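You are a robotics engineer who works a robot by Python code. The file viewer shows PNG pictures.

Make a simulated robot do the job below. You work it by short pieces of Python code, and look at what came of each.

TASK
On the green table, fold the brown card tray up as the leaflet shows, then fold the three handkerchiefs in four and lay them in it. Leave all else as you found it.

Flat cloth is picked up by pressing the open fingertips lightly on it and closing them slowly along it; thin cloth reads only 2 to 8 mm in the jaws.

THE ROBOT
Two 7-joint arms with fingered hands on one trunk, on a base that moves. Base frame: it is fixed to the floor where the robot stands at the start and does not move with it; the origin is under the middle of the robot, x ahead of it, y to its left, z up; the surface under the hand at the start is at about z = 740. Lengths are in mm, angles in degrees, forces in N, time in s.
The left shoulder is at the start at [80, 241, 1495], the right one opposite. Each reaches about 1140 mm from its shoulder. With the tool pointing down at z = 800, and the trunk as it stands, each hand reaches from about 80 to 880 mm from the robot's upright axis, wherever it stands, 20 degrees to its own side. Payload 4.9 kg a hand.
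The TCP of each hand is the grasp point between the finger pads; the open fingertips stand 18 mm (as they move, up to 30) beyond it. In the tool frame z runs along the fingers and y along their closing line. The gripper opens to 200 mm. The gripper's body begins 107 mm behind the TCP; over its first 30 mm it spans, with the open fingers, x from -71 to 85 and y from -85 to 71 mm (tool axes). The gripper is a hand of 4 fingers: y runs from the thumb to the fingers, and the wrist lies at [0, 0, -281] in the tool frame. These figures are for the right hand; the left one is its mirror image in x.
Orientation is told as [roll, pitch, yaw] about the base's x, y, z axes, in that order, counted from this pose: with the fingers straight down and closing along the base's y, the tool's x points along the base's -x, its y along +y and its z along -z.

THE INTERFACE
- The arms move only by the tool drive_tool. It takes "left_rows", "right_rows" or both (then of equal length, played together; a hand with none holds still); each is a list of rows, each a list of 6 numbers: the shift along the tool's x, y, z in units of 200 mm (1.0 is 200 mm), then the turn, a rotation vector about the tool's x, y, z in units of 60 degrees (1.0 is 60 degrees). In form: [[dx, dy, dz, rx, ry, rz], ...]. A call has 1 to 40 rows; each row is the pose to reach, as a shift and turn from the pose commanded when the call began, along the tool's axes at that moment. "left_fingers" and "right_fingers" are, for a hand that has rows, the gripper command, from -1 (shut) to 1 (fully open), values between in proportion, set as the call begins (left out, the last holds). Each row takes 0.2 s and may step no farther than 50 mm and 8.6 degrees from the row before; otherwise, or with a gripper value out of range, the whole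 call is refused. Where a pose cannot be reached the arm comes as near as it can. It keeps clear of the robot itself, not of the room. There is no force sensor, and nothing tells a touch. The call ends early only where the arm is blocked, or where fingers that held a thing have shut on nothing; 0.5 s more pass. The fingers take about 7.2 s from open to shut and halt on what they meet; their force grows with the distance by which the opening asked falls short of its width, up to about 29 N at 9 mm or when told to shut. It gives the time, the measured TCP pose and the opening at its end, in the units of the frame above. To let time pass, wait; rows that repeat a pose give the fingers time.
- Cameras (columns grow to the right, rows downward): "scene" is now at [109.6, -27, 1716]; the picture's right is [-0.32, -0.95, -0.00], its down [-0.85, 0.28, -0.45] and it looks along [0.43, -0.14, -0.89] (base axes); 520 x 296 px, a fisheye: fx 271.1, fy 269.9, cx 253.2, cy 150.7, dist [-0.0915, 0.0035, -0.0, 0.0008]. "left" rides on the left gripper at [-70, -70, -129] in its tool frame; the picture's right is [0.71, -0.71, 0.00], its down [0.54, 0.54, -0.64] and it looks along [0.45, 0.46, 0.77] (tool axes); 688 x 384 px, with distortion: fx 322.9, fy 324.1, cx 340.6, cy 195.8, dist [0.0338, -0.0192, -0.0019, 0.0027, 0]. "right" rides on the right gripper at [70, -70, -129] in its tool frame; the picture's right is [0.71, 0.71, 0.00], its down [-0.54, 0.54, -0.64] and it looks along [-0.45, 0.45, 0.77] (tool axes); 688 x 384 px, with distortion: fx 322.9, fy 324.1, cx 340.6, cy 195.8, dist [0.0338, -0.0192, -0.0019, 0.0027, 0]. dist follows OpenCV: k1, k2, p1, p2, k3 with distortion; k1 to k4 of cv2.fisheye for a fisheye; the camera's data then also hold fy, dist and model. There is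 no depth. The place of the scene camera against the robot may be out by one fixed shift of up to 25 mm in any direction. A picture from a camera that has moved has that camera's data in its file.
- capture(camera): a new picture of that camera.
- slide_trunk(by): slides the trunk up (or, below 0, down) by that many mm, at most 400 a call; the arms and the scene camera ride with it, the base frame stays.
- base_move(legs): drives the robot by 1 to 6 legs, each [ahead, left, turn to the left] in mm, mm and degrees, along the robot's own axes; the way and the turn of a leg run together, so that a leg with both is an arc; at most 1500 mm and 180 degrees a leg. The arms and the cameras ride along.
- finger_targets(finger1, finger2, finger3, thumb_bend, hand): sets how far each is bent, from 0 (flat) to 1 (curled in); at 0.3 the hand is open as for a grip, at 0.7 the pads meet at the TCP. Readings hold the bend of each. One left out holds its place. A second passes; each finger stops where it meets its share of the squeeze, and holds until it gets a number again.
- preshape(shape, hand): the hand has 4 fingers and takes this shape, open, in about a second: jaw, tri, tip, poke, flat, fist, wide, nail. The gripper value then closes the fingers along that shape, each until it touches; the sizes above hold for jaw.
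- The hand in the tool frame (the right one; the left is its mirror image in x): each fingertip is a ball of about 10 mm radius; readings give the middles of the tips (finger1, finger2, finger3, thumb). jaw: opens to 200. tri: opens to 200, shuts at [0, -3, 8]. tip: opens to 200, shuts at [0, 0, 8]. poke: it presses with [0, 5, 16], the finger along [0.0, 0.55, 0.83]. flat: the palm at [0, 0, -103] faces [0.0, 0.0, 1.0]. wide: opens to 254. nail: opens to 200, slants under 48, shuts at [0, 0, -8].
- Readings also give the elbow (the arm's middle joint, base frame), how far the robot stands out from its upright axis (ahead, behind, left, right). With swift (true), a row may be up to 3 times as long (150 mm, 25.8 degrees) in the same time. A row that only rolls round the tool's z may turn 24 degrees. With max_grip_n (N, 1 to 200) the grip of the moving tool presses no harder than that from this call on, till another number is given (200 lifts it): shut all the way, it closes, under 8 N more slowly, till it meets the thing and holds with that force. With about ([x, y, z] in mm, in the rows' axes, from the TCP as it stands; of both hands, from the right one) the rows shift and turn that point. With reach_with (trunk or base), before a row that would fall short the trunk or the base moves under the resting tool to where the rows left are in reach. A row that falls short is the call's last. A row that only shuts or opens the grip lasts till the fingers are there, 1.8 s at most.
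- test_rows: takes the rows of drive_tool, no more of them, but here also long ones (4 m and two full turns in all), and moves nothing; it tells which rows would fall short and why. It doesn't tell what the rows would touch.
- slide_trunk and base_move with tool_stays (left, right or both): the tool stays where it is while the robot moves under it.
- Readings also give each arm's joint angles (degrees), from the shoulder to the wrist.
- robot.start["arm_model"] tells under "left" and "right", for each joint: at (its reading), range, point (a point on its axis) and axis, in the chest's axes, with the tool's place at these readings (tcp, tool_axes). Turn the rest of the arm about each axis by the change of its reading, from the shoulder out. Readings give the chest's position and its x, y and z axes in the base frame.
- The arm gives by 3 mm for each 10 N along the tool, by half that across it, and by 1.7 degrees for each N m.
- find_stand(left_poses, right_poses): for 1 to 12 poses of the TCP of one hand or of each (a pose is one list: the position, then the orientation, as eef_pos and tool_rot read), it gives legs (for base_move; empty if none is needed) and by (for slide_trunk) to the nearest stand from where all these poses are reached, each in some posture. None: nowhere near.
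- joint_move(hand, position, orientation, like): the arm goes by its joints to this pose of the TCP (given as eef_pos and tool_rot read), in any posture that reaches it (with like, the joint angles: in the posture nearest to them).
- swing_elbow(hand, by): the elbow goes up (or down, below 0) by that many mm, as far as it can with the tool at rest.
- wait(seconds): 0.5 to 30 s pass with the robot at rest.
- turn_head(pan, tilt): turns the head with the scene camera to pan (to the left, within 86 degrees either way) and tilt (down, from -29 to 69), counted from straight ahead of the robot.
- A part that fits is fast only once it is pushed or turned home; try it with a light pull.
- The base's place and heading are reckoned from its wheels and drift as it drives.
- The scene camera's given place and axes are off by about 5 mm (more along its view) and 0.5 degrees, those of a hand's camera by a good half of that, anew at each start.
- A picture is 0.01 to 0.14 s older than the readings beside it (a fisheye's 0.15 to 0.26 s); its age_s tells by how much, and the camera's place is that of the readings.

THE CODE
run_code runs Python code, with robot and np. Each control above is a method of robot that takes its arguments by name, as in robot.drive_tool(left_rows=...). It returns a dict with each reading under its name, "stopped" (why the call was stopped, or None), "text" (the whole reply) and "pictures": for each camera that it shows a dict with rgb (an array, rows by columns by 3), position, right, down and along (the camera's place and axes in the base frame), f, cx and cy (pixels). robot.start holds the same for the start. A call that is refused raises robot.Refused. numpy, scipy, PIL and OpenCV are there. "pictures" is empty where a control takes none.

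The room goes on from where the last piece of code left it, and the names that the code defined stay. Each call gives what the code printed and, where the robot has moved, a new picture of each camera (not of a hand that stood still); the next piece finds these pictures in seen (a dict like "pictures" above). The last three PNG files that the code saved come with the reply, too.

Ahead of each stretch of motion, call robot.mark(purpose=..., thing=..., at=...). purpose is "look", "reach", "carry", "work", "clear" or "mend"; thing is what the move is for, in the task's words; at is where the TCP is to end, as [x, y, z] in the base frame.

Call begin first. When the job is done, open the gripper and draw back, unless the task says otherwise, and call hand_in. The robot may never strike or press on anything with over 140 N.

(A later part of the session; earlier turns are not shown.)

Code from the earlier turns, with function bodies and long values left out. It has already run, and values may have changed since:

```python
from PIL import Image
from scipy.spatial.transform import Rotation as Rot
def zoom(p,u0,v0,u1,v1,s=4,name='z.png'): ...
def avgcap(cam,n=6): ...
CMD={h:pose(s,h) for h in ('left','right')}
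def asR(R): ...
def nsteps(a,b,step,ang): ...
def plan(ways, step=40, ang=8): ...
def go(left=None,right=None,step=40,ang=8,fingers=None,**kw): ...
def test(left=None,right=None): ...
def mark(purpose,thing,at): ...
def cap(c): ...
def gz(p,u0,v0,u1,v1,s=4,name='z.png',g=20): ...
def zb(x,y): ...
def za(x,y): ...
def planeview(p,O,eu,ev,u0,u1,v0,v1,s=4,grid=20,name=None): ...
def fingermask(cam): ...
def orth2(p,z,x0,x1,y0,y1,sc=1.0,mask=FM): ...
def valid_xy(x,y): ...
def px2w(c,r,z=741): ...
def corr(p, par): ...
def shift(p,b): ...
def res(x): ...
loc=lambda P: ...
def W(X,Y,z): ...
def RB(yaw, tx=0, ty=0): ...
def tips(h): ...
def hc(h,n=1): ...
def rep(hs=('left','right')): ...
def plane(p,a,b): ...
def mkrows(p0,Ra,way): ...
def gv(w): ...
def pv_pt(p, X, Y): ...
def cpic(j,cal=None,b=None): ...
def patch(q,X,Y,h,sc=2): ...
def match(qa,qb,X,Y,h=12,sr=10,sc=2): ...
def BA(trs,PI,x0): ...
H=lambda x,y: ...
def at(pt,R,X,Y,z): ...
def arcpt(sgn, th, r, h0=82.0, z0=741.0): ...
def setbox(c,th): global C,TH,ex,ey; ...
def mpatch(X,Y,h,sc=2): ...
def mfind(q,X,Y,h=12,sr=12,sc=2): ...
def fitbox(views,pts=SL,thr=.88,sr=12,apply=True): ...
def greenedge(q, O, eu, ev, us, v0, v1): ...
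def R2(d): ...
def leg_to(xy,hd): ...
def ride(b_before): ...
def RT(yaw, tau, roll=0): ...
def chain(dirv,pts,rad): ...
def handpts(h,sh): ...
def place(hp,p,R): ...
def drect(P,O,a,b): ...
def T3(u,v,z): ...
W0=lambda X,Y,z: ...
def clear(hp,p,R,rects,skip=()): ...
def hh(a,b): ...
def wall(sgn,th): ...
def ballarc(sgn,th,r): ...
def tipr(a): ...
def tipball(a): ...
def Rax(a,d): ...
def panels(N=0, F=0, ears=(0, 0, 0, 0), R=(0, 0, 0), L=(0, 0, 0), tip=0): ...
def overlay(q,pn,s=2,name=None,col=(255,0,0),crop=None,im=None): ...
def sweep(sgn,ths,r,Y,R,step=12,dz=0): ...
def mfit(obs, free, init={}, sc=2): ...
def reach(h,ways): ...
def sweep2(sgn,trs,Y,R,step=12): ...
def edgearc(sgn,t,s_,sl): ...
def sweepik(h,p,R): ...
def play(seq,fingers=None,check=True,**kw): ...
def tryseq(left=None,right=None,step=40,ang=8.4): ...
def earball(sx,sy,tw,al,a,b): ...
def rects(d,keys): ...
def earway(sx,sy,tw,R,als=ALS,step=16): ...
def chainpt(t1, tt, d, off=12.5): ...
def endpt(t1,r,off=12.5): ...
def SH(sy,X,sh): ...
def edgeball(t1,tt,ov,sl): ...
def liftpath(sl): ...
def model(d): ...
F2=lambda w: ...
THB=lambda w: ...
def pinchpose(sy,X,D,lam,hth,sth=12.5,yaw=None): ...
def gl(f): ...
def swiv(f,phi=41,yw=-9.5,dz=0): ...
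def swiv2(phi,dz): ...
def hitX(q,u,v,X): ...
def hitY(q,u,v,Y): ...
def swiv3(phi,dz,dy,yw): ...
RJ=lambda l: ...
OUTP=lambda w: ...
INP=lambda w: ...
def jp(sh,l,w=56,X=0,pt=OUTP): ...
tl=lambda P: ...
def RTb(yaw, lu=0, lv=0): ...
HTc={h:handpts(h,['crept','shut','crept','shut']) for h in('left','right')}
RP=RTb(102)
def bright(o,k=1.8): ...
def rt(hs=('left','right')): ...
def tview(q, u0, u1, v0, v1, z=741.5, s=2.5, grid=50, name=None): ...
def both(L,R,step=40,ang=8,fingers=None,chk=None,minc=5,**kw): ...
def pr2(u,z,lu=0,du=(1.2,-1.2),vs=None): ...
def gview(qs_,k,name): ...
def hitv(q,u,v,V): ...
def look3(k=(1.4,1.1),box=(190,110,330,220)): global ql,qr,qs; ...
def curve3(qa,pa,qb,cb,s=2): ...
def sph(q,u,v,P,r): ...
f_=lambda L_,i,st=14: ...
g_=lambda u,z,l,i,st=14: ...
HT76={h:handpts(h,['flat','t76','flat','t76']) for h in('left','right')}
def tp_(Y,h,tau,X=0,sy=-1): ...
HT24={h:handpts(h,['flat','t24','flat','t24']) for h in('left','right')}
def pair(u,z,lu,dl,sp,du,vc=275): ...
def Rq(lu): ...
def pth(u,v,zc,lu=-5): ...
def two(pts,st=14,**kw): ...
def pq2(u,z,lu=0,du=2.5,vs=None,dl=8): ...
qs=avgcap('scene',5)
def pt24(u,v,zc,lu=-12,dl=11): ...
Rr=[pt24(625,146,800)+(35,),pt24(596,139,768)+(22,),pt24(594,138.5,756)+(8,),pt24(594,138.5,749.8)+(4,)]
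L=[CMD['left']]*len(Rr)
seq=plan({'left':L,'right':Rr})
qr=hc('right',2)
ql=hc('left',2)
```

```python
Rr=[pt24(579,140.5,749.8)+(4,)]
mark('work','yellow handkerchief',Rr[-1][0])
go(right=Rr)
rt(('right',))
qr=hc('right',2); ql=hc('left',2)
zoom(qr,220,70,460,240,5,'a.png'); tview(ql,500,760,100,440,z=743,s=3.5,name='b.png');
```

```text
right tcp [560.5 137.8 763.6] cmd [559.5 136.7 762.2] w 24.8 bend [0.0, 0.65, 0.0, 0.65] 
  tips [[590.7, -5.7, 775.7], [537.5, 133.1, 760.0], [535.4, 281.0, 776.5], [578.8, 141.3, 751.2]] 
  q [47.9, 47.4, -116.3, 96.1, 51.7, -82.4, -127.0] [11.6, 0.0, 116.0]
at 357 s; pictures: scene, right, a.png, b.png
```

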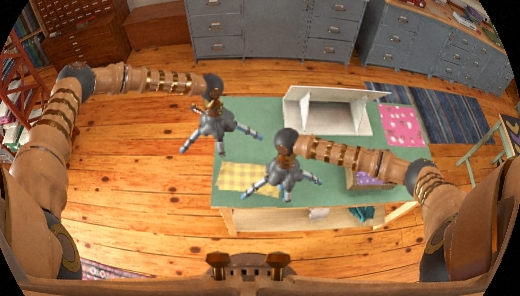

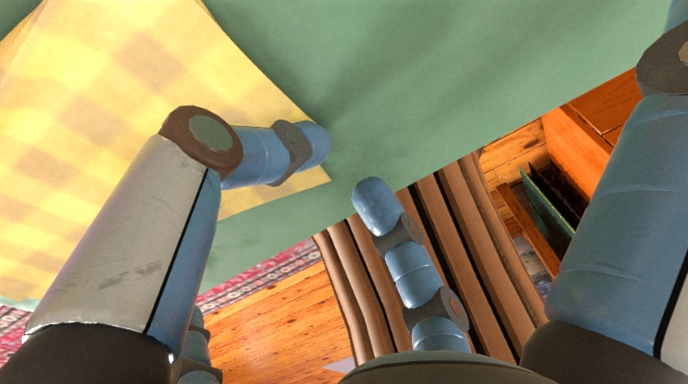

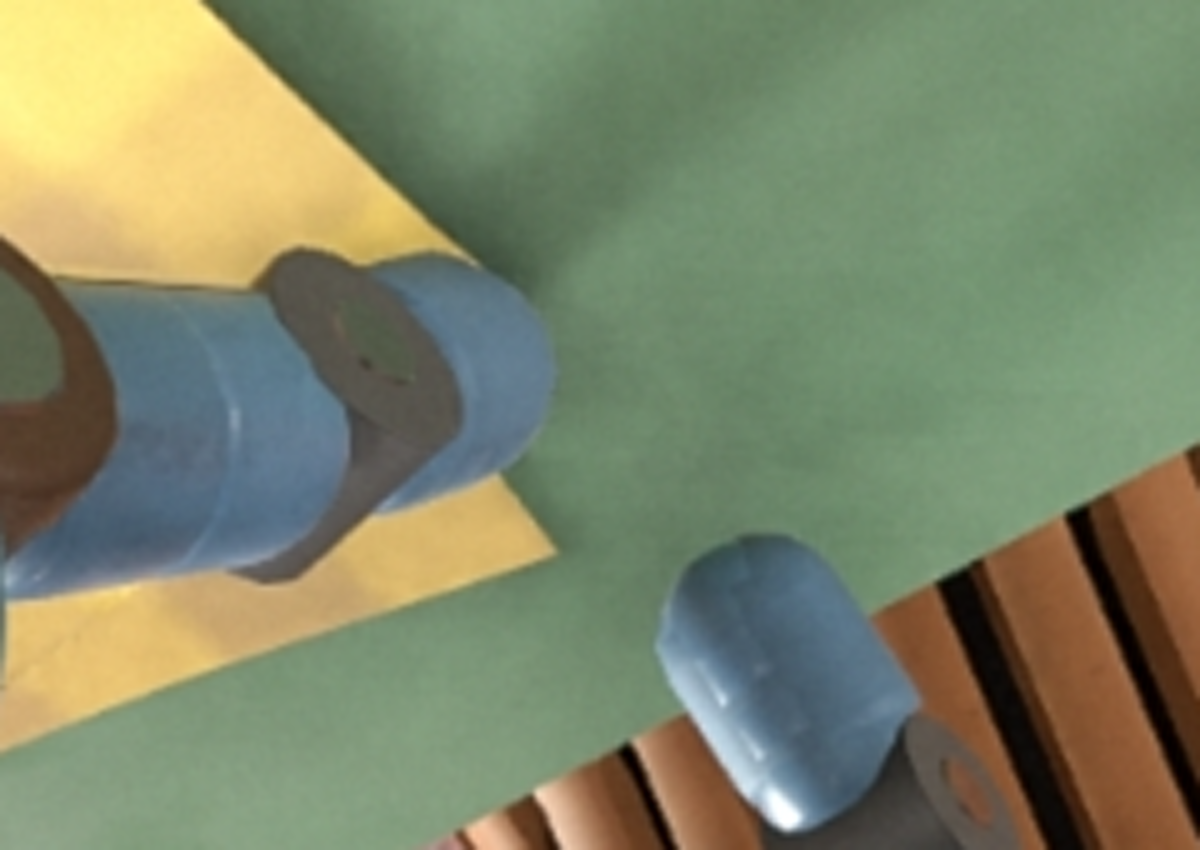

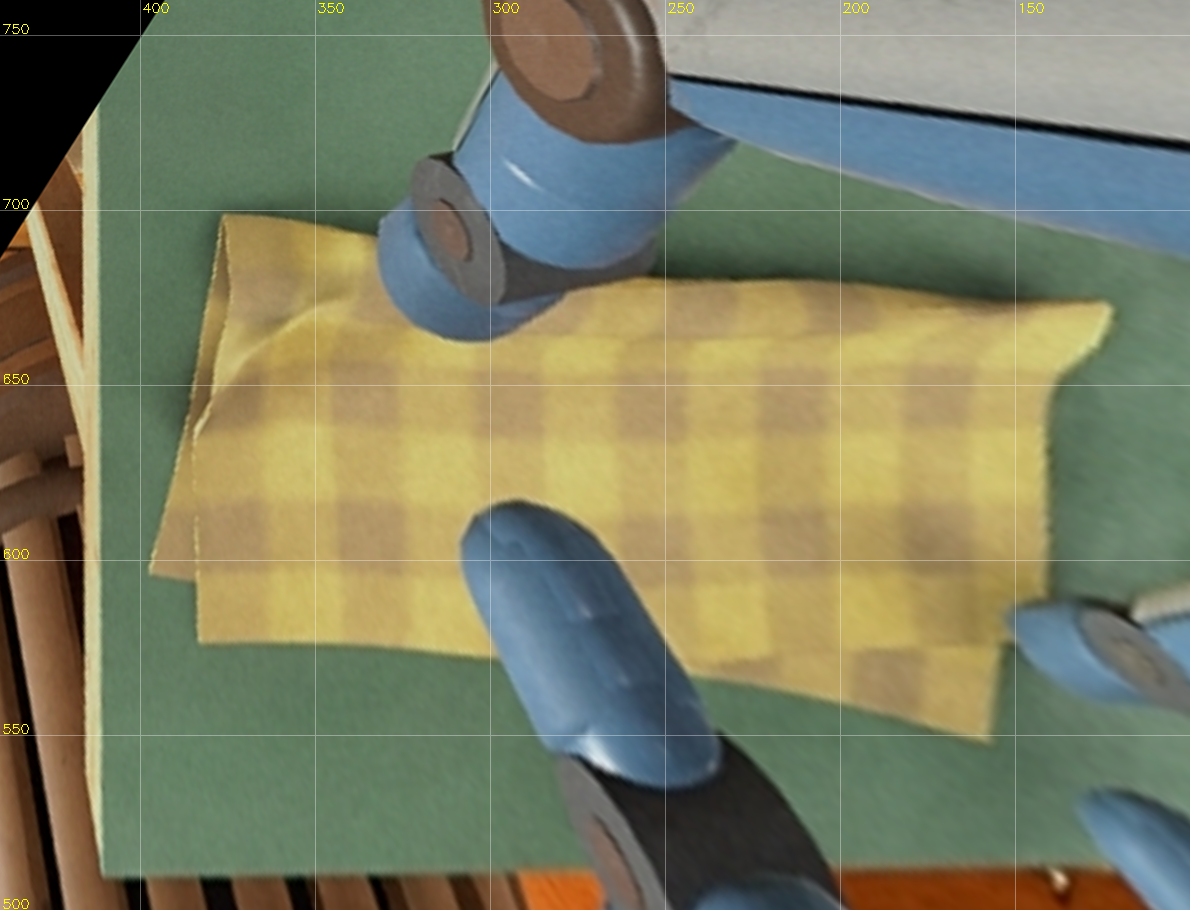

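```python
def pf2(P,zc,dl,w,lu=0):
    # pose by finger2's tip centre at table point P, opening w
    R=RTb(90+dl)@Rot.from_euler('x',lu,degrees=True).as_matrix(); return (T3(P[0],P[1],zc)-R@np.array([0,w/2+10,8.]),R)
Rr=[pt24(579,140.5,760)+(10,),pf2((556,156),782,-35,24)+(20,)]
L=[CMD['left']]*len(Rr)
seq=plan({'left':L,'right':Rr}); print(min(hh(place(HT24['left'],*a),place(HT24['right'],*b))[0] for a,b in zip(seq['left'],seq['right'])))
print(hh(place(HT24['left'],*CMD['left']),place(HT24['right'],*pf2((550,160),750,-62,3))))
mark('mend','yellow handkerchief',pf2((550,160),750,-35,24)[0])
go(right=Rr)
rt(('right',))
qr=hc('right',4); ql=hc('left',3)
tview(qr,520,700,100,260,z=742.5,s=6,grid=10,name='a.png'); tview(ql,520,700,100,260,z=742.5,s=6,grid=10,name='b.png');
```

```text
79.9
(np.float64(79.0), np.str_('f3'), np.str_('f3'))
right tcp [573.6 143.8 789. ] cmd [574.  143.4 790. ] w 24.3 bend [0.0, 0.65, 0.0, 0.65] 
  tips [[489.2, 23.8, 800.8], [555.2, 156.5, 780.7], [656.9, 262.9, 802.6], [591.8, 131.8, 780.8]] 
  q [60.6, 39.3, -117.0, 105.9, 33.6, -86.1, -84.1] [0.0, -0.2, 70.0]
at 360 s; pictures: scene, right, a.png, b.png
```

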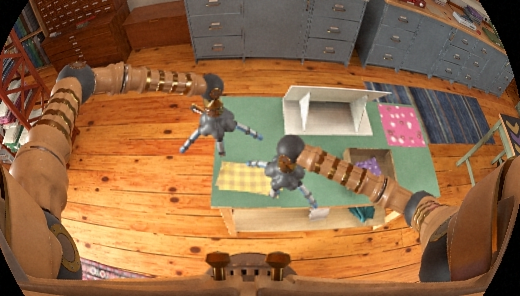

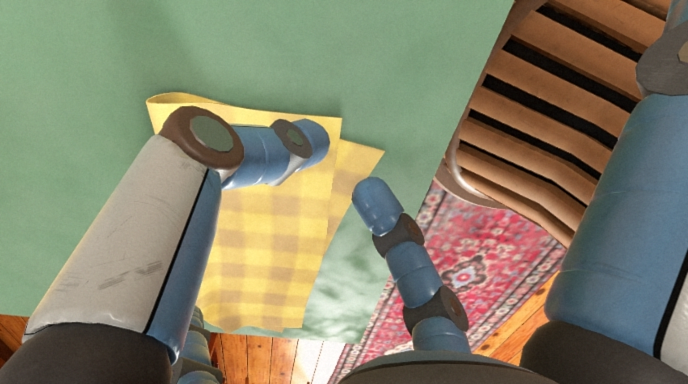

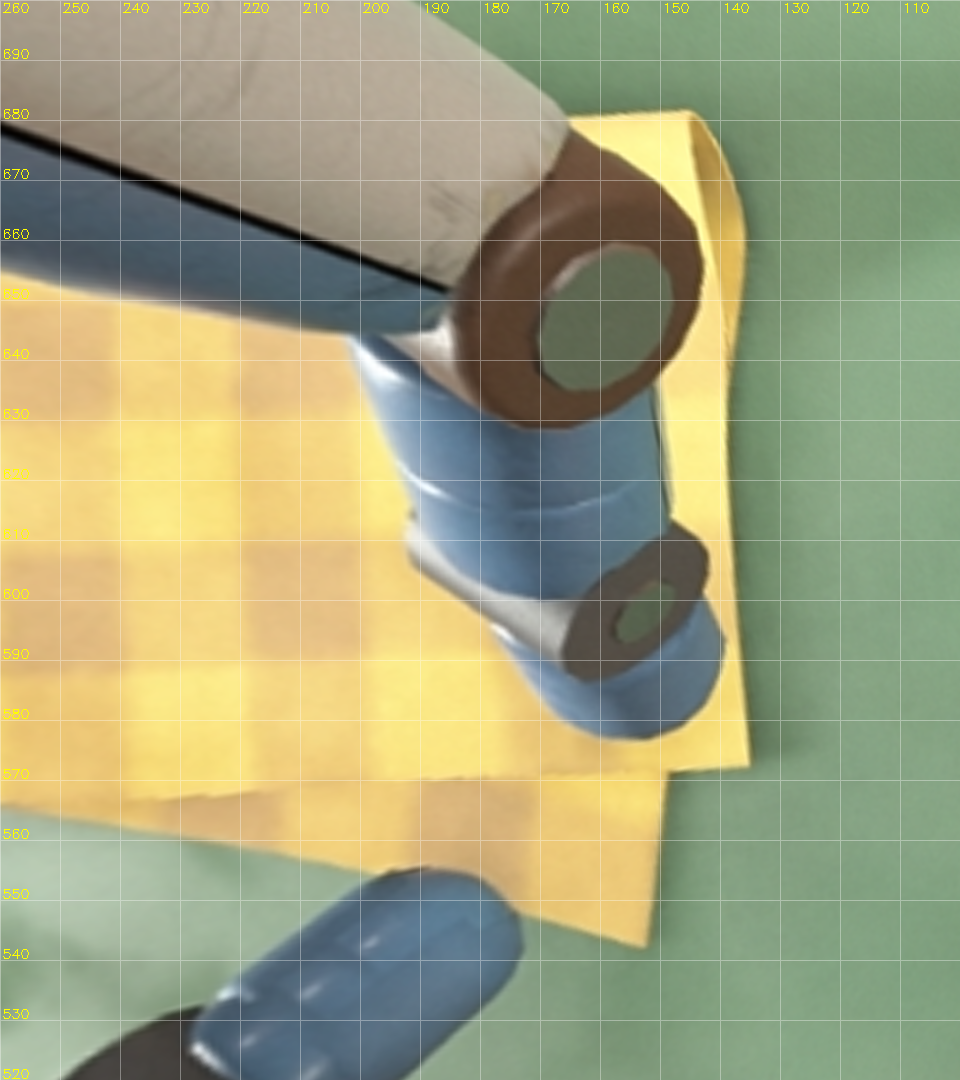

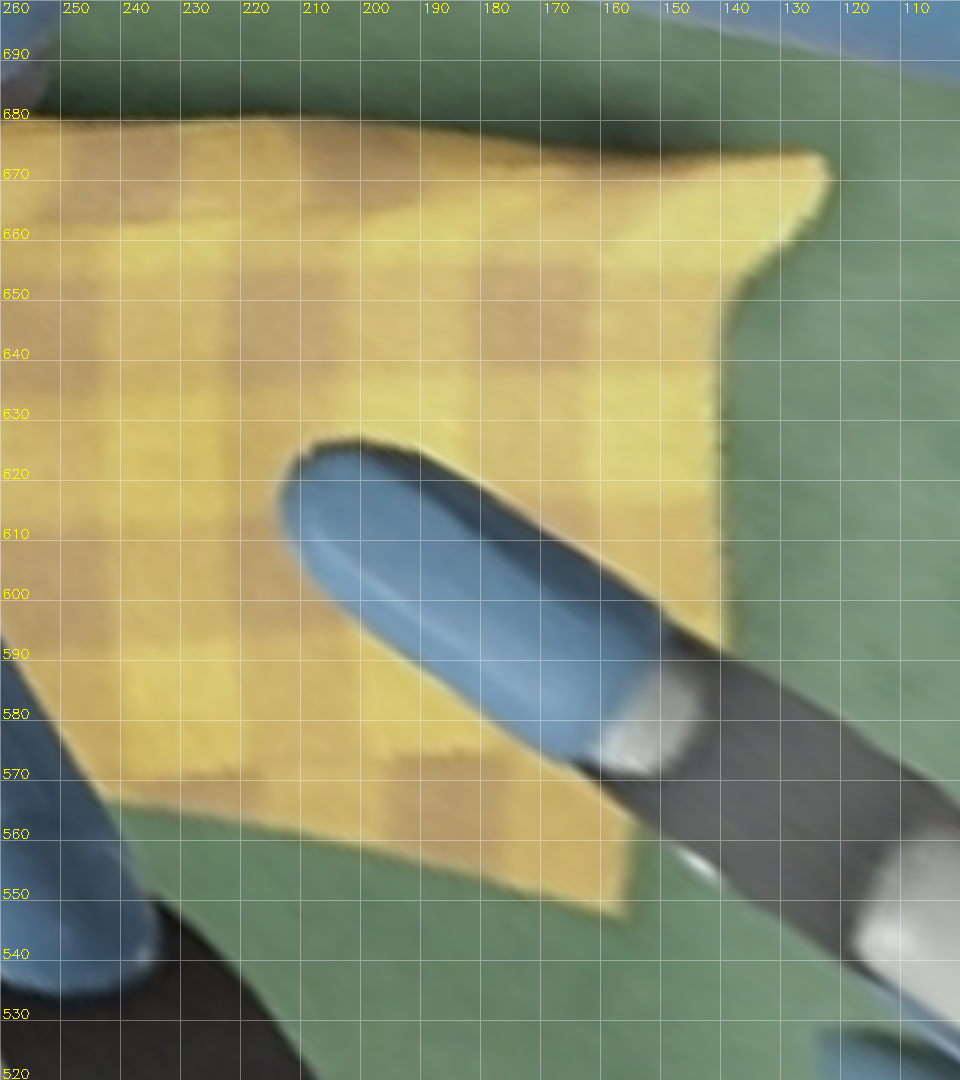

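```python
P_=(546.5,157.5)
go(right=[pf2(P_,758,-27,24)+(14,),pf2(P_,749.8,-27,24)+(4,)])
rt(('right',))
rows=[pf2((P_[0]-1.5*t,P_[1]),749.8,-27-23*t,24-21*t) for t in (.2,.45,.7,.9,1)]
try: play({'right':rows},fingers={'right':gv(3)})
except RuntimeError as e: print(str(e)[:300])
rt(('right',))
qr=hc('right',2); ql=hc('left',2)
zoom(qr,200,40,460,260,4,'a.png'); tview(ql,500,760,100,440,z=743,s=3.5,name='b.png');
```

```text
right tcp [566.  147.9 759.3] cmd [566.1 147.5 757.8] w 24.7 bend [0.0, 0.65, 0.0, 0.65] 
  tips [[498.9, 17.6, 771.6], [546.1, 157.9, 750.9], [632.2, 277.4, 772.4], [584.5, 138.1, 751.8]] 
  q [58.5, 40.1, -119.6, 102.5, 33.5, -81.7, -89.7] [-0.2, 0.0, 77.9]
right tcp [552.3 149.8 762.2] cmd [552.4 148.7 757.8] w 0.0 bend [0.0, 0.69, 0.0, 0.7] 
  tips [[440.1, 55.4, 774.2], [549.0, 154.1, 750.8], [663.3, 243.6, 775.6], [557.8, 143.5, 751.0]] 
  q [65.6, 34.3, -120.1, 104.2, 28.5, -85.7, -72.3] [0.1, -0.1, 55.2]
at 363 s; pictures: scene, right, a.png, b.png
```

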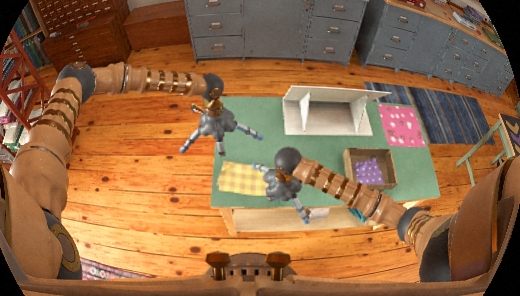

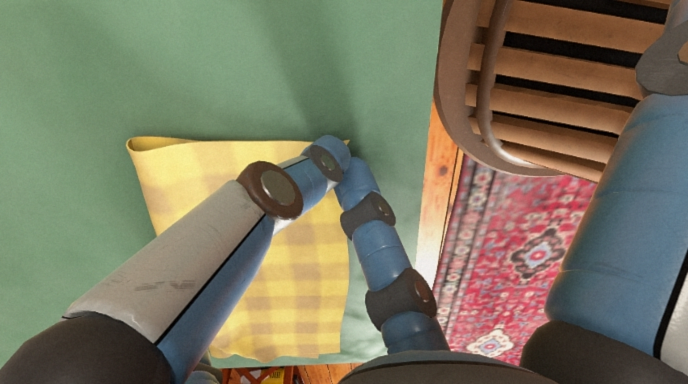

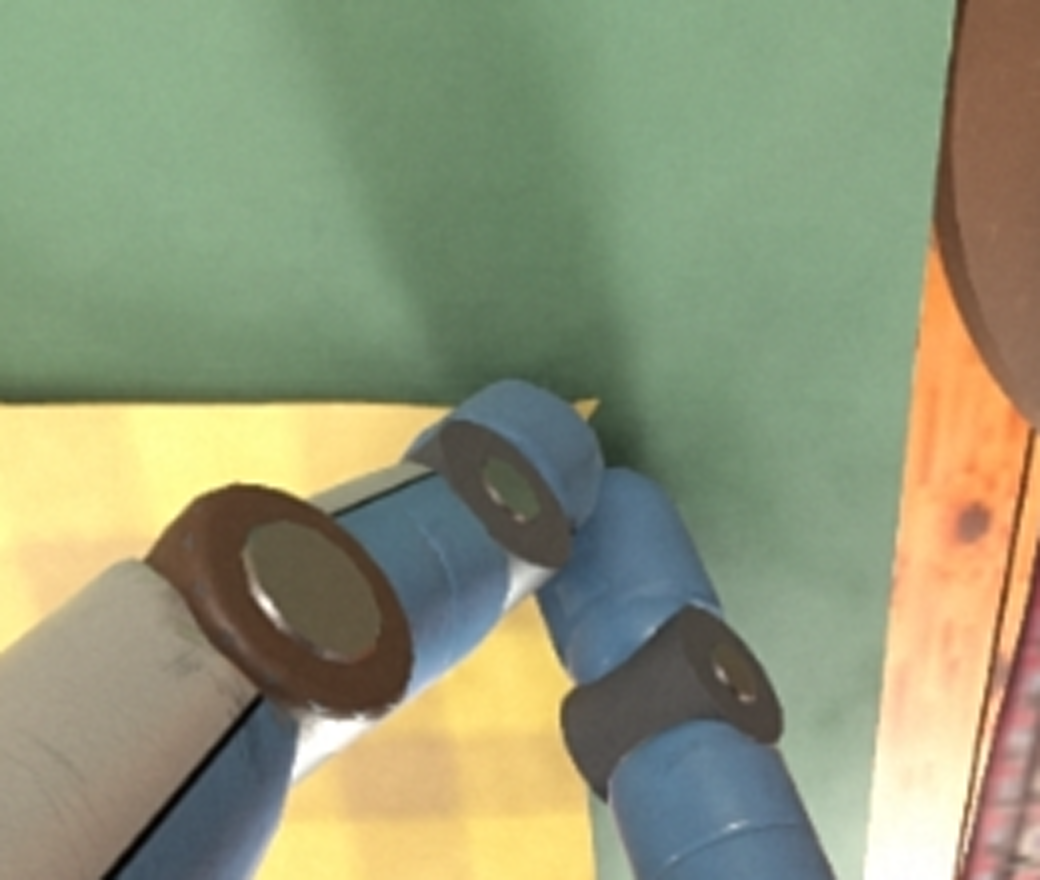

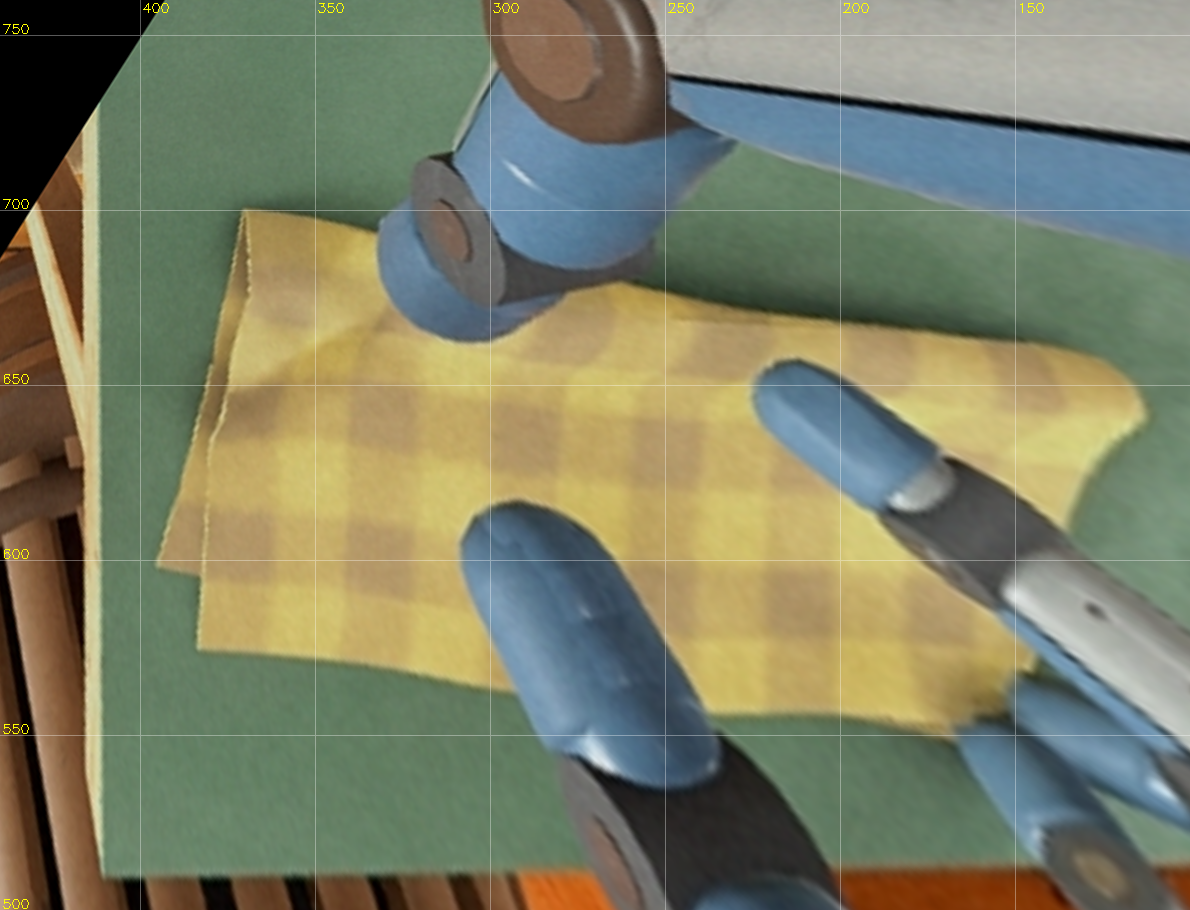

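```python
p,R=CMD['right']
mark('clear','yellow handkerchief',T3(580,170,830))
go(right=[(p+[0,0,8],R,4)])
go(right=[(p+[0,0,9],R),(p+[0,0,11],R),(p+[0,0,22],R,6),(T3(575,160,825),RTb(20),20)],fingers={'right':gv(76)})
rt(('right',))
qr=hc('right',3); ql=hc('left',3); qs=avgcap('scene',4)
tview(ql,500,760,100,440,z=743,s=3.5,grid=25,name='a.png');tview(qr,500,760,100,440,z=743,s=3.5,grid=25,name='b.png');
```

```text
right tcp [573.6 160.6 824.4] cmd [575. 160. 825.] w 78.1 bend [0.0, 0.55, 0.0, 0.54] 
  tips [[439.3, 111.6, 835.8], [556.9, 205.8, 816.8], [710.9, 210.0, 837.1], [589.8, 114.6, 816.3]] 
  q [65.9, 28.5, -111.1, 109.3, 26.0, -97.4, -57.7] [0.1, 0.2, 34.8]
at 367 s; pictures: scene, right, a.png, b.png
```

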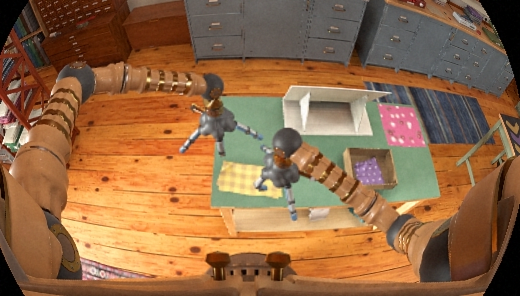

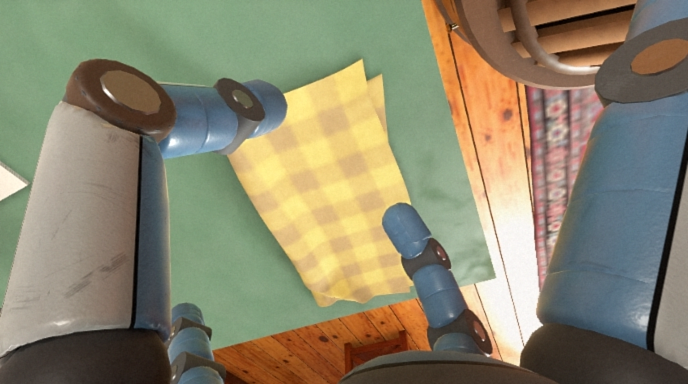

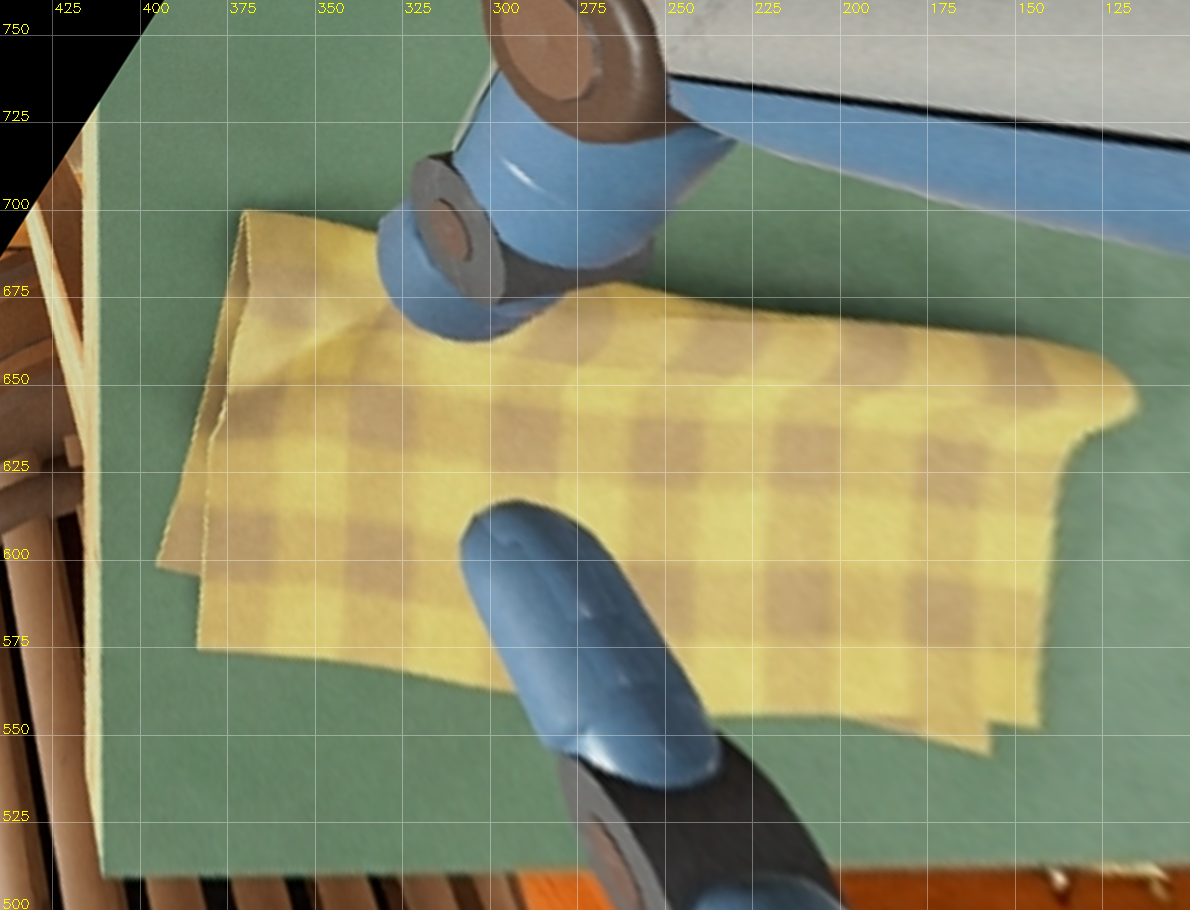

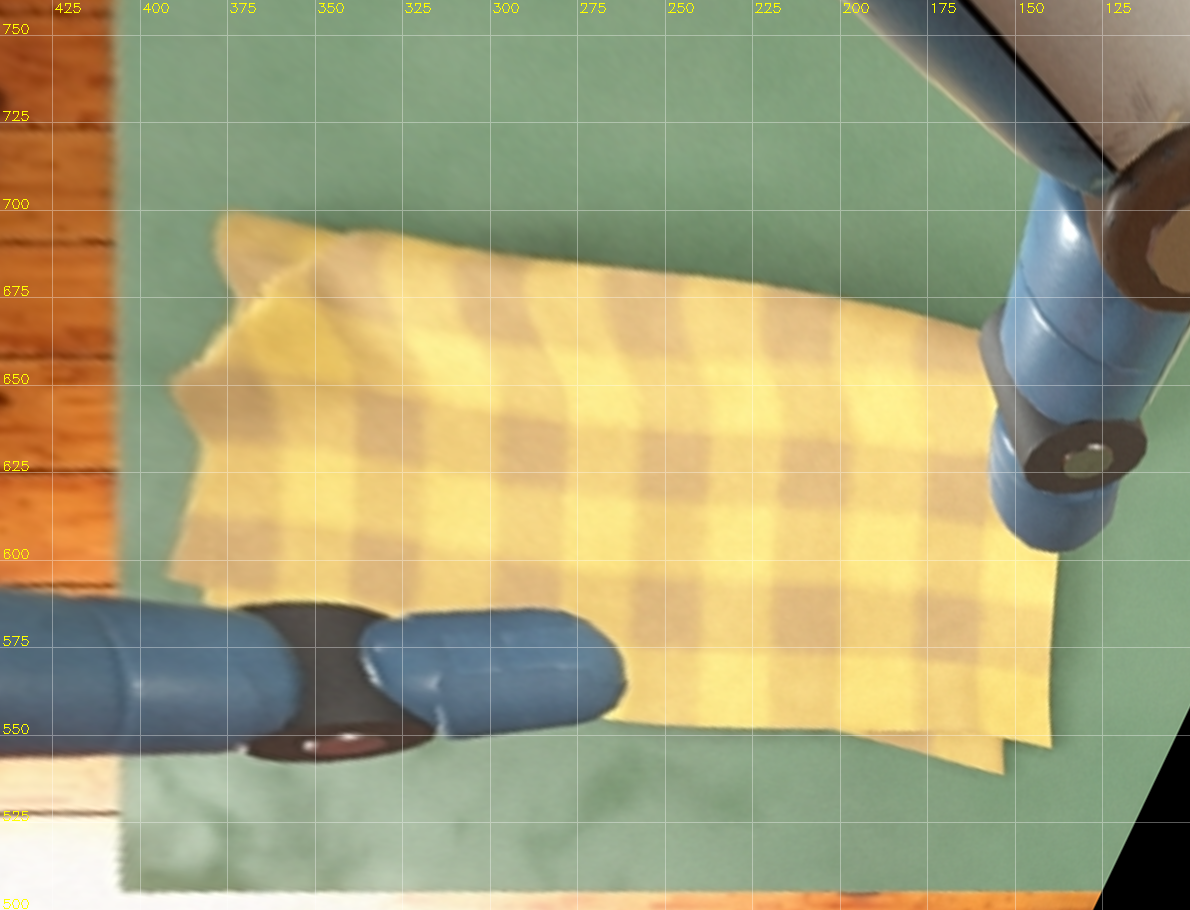

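```python
G2=(617,258.5); RY=RTb(-9.3)
L=[(T3(706,450,868),RTb(101,6)),(T3(702,520,880),RP),(T3(702,520,880),RP),(T3(702,520,880),RP),(T3(702,520,880),RP)]
Rr=[(T3(585,185,822),RTb(12),30),(T3(610,245,800),RTb(-7),30),(T3(*G2,776),RY,20),(T3(*G2,765),RY,10),(T3(*G2,757.6),RY,5)]
mark('reach','yellow handkerchief',Rr[-1][0])
seq=plan({'left':L,'right':Rr}); print([float(hh(place(HT24['left'],*a),place(HT76['right'],*b))[0]) for a,b in zip(seq['left'],seq['right'])])
both(L,Rr,chk=HT76)
rt(('right',))
qr=hc('right',2); ql=hc('left',2)
tview(ql,500,760,100,440,z=743,s=3.5,grid=25,name='a.png');tview(qr,500,760,100,440,z=743,s=3.5,grid=25,name='b.png');
```

```text
[32.7, 54.8, 79.0, 95.7, 110.1, 110.2, 100.6, 91.5, 91.0, 90.8, 90.8, 90.8]
rows 12 hand gap 32.7 leaflet gap [np.float64(227.1), np.float64(223.2)]
right tcp [617.3 259.5 759.2] cmd [617.  258.5 757.6] w 78.8 bend [0.0, 0.55, 0.0, 0.54] 
  tips [[475.4, 282.3, 771.0], [624.8, 307.7, 752.6], [761.3, 236.4, 772.4], [609.3, 211.5, 751.0]] 
  q [35.8, 18.5, -82.8, 89.5, 17.7, -91.5, -33.2] [0.2, 0.0, 5.9]
at 370 s; pictures: scene, right, left, a.png, b.png
```

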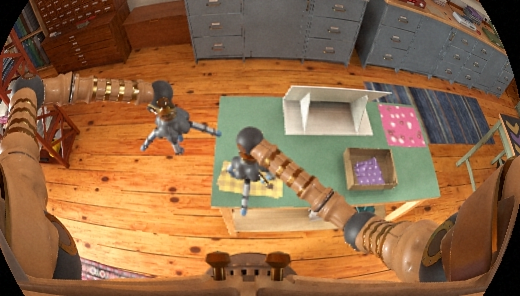

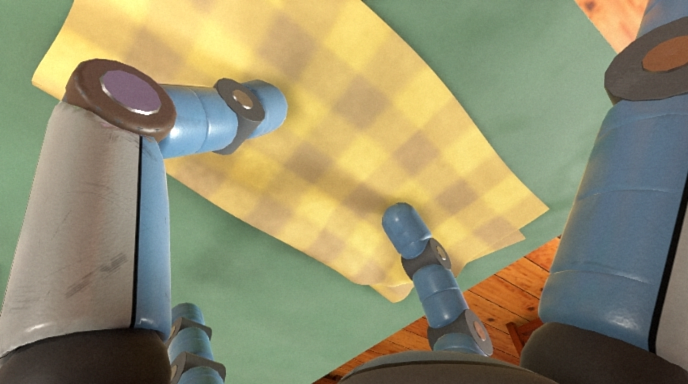

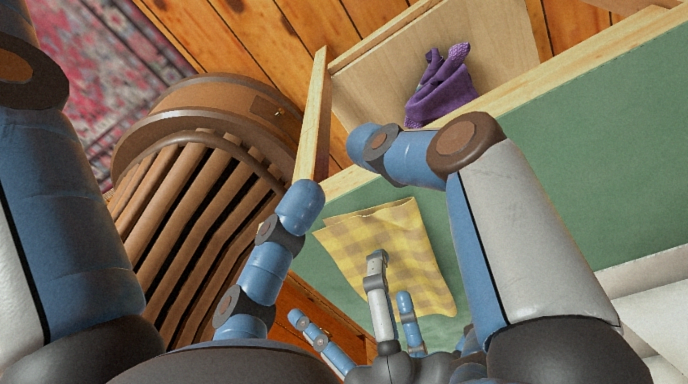

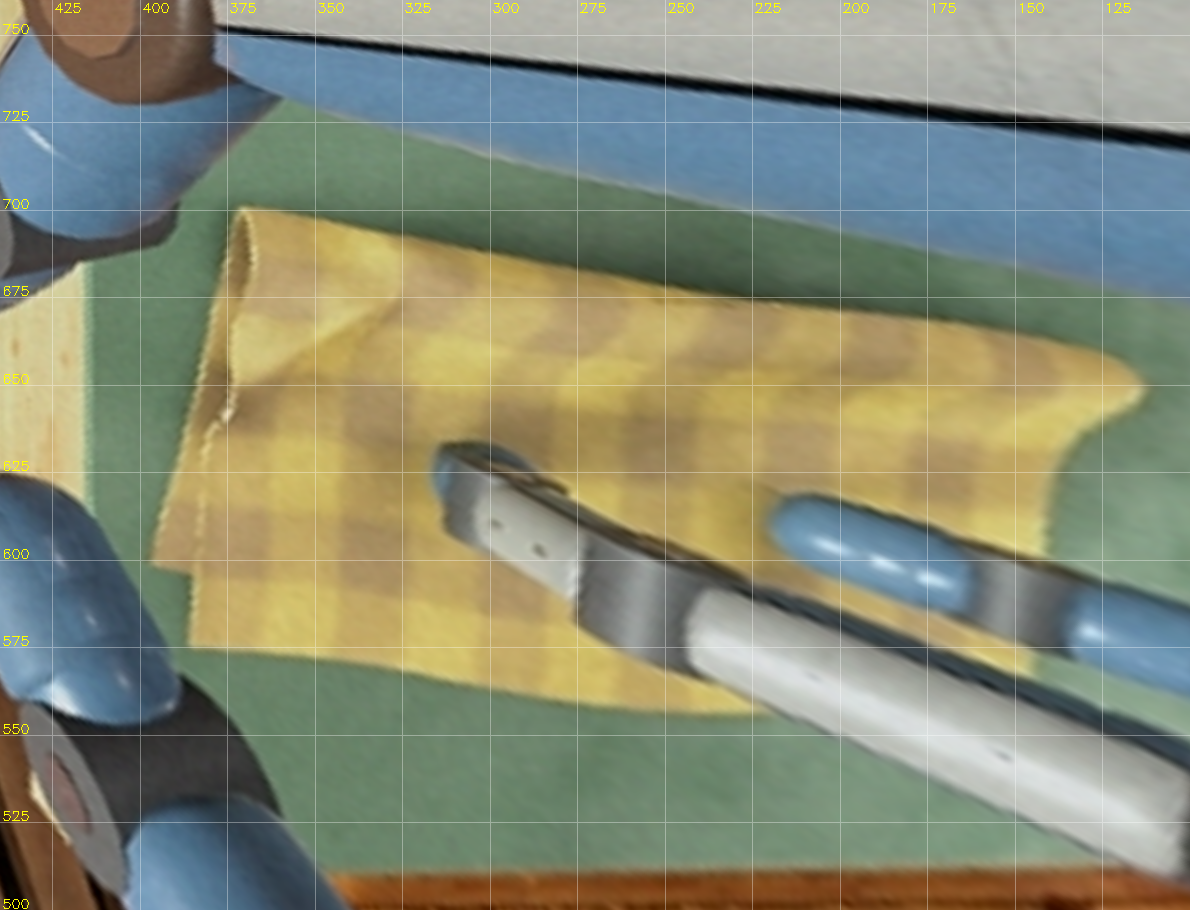

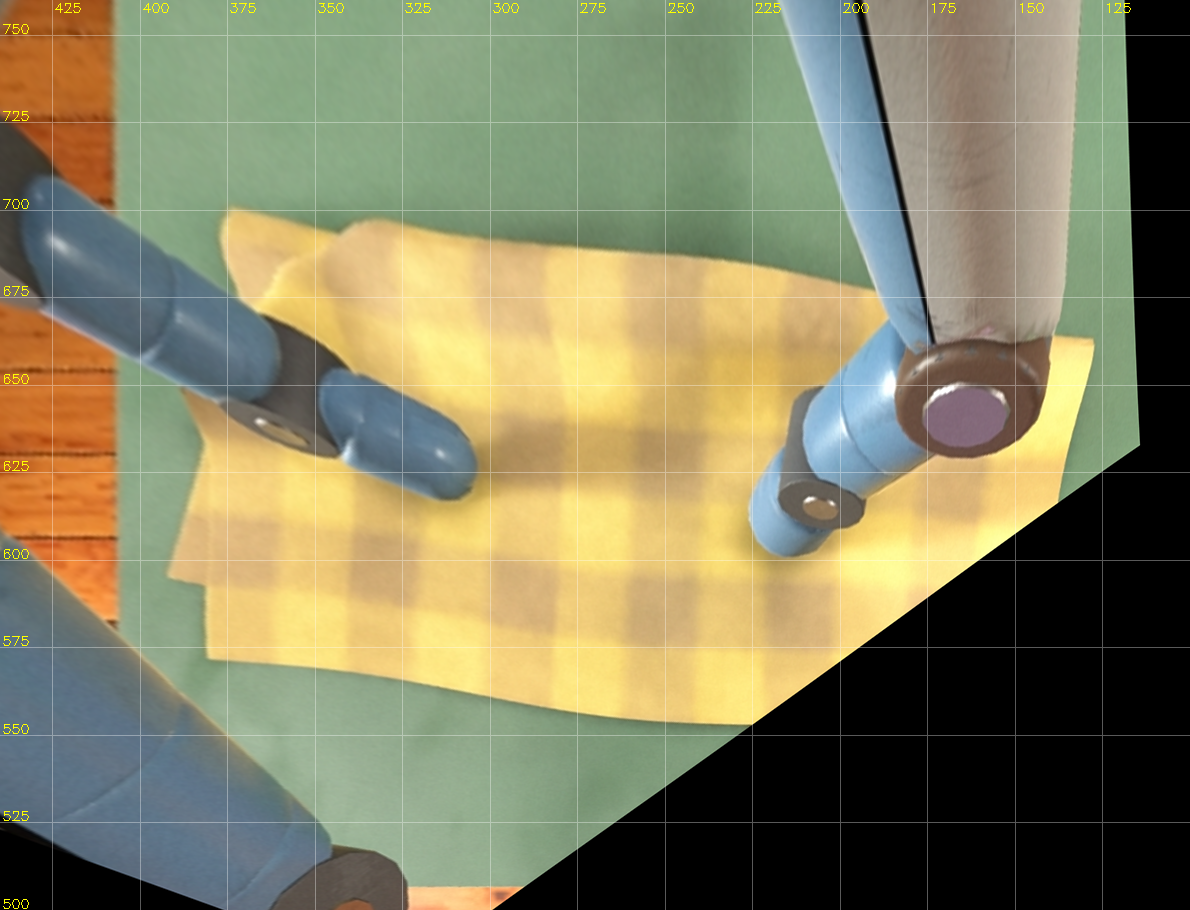

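```python
mark('work','yellow handkerchief',CMD['right'][0])
try:
    play({'right':[CMD['right']]*8},fingers={'right':-1},check=False)
except RuntimeError as e: print(str(e)[:300])
rt(('right',))
qr=hc('right',1); ql=hc('left',1)
Image.fromarray(zoom(qr,150,20,550,330,3,None)).save('a.png'); Image.fromarray(bright(zoom(ql,290,170,480,350,6,None),1.3)).save('b.png'); tview(qr,500,760,100,440,z=743,s=3.5,grid=25,name='c.png');
```

```text
right tcp [617.  260.  758.8] cmd [617.  258.5 757.6] w 68.0 bend [0.0, 0.69, 0.0, 0.45] 
  tips [[473.0, 283.5, 772.2], [619.7, 273.2, 752.4], [761.1, 236.9, 771.7], [605.1, 190.6, 750.9]] 
  q [35.5, 18.6, -82.7, 89.4, 17.7, -91.6, -33.0] [0.0, 0.1, 5.9]
at 372 s; pictures: scene, right, a.png, b.png, c.png
```

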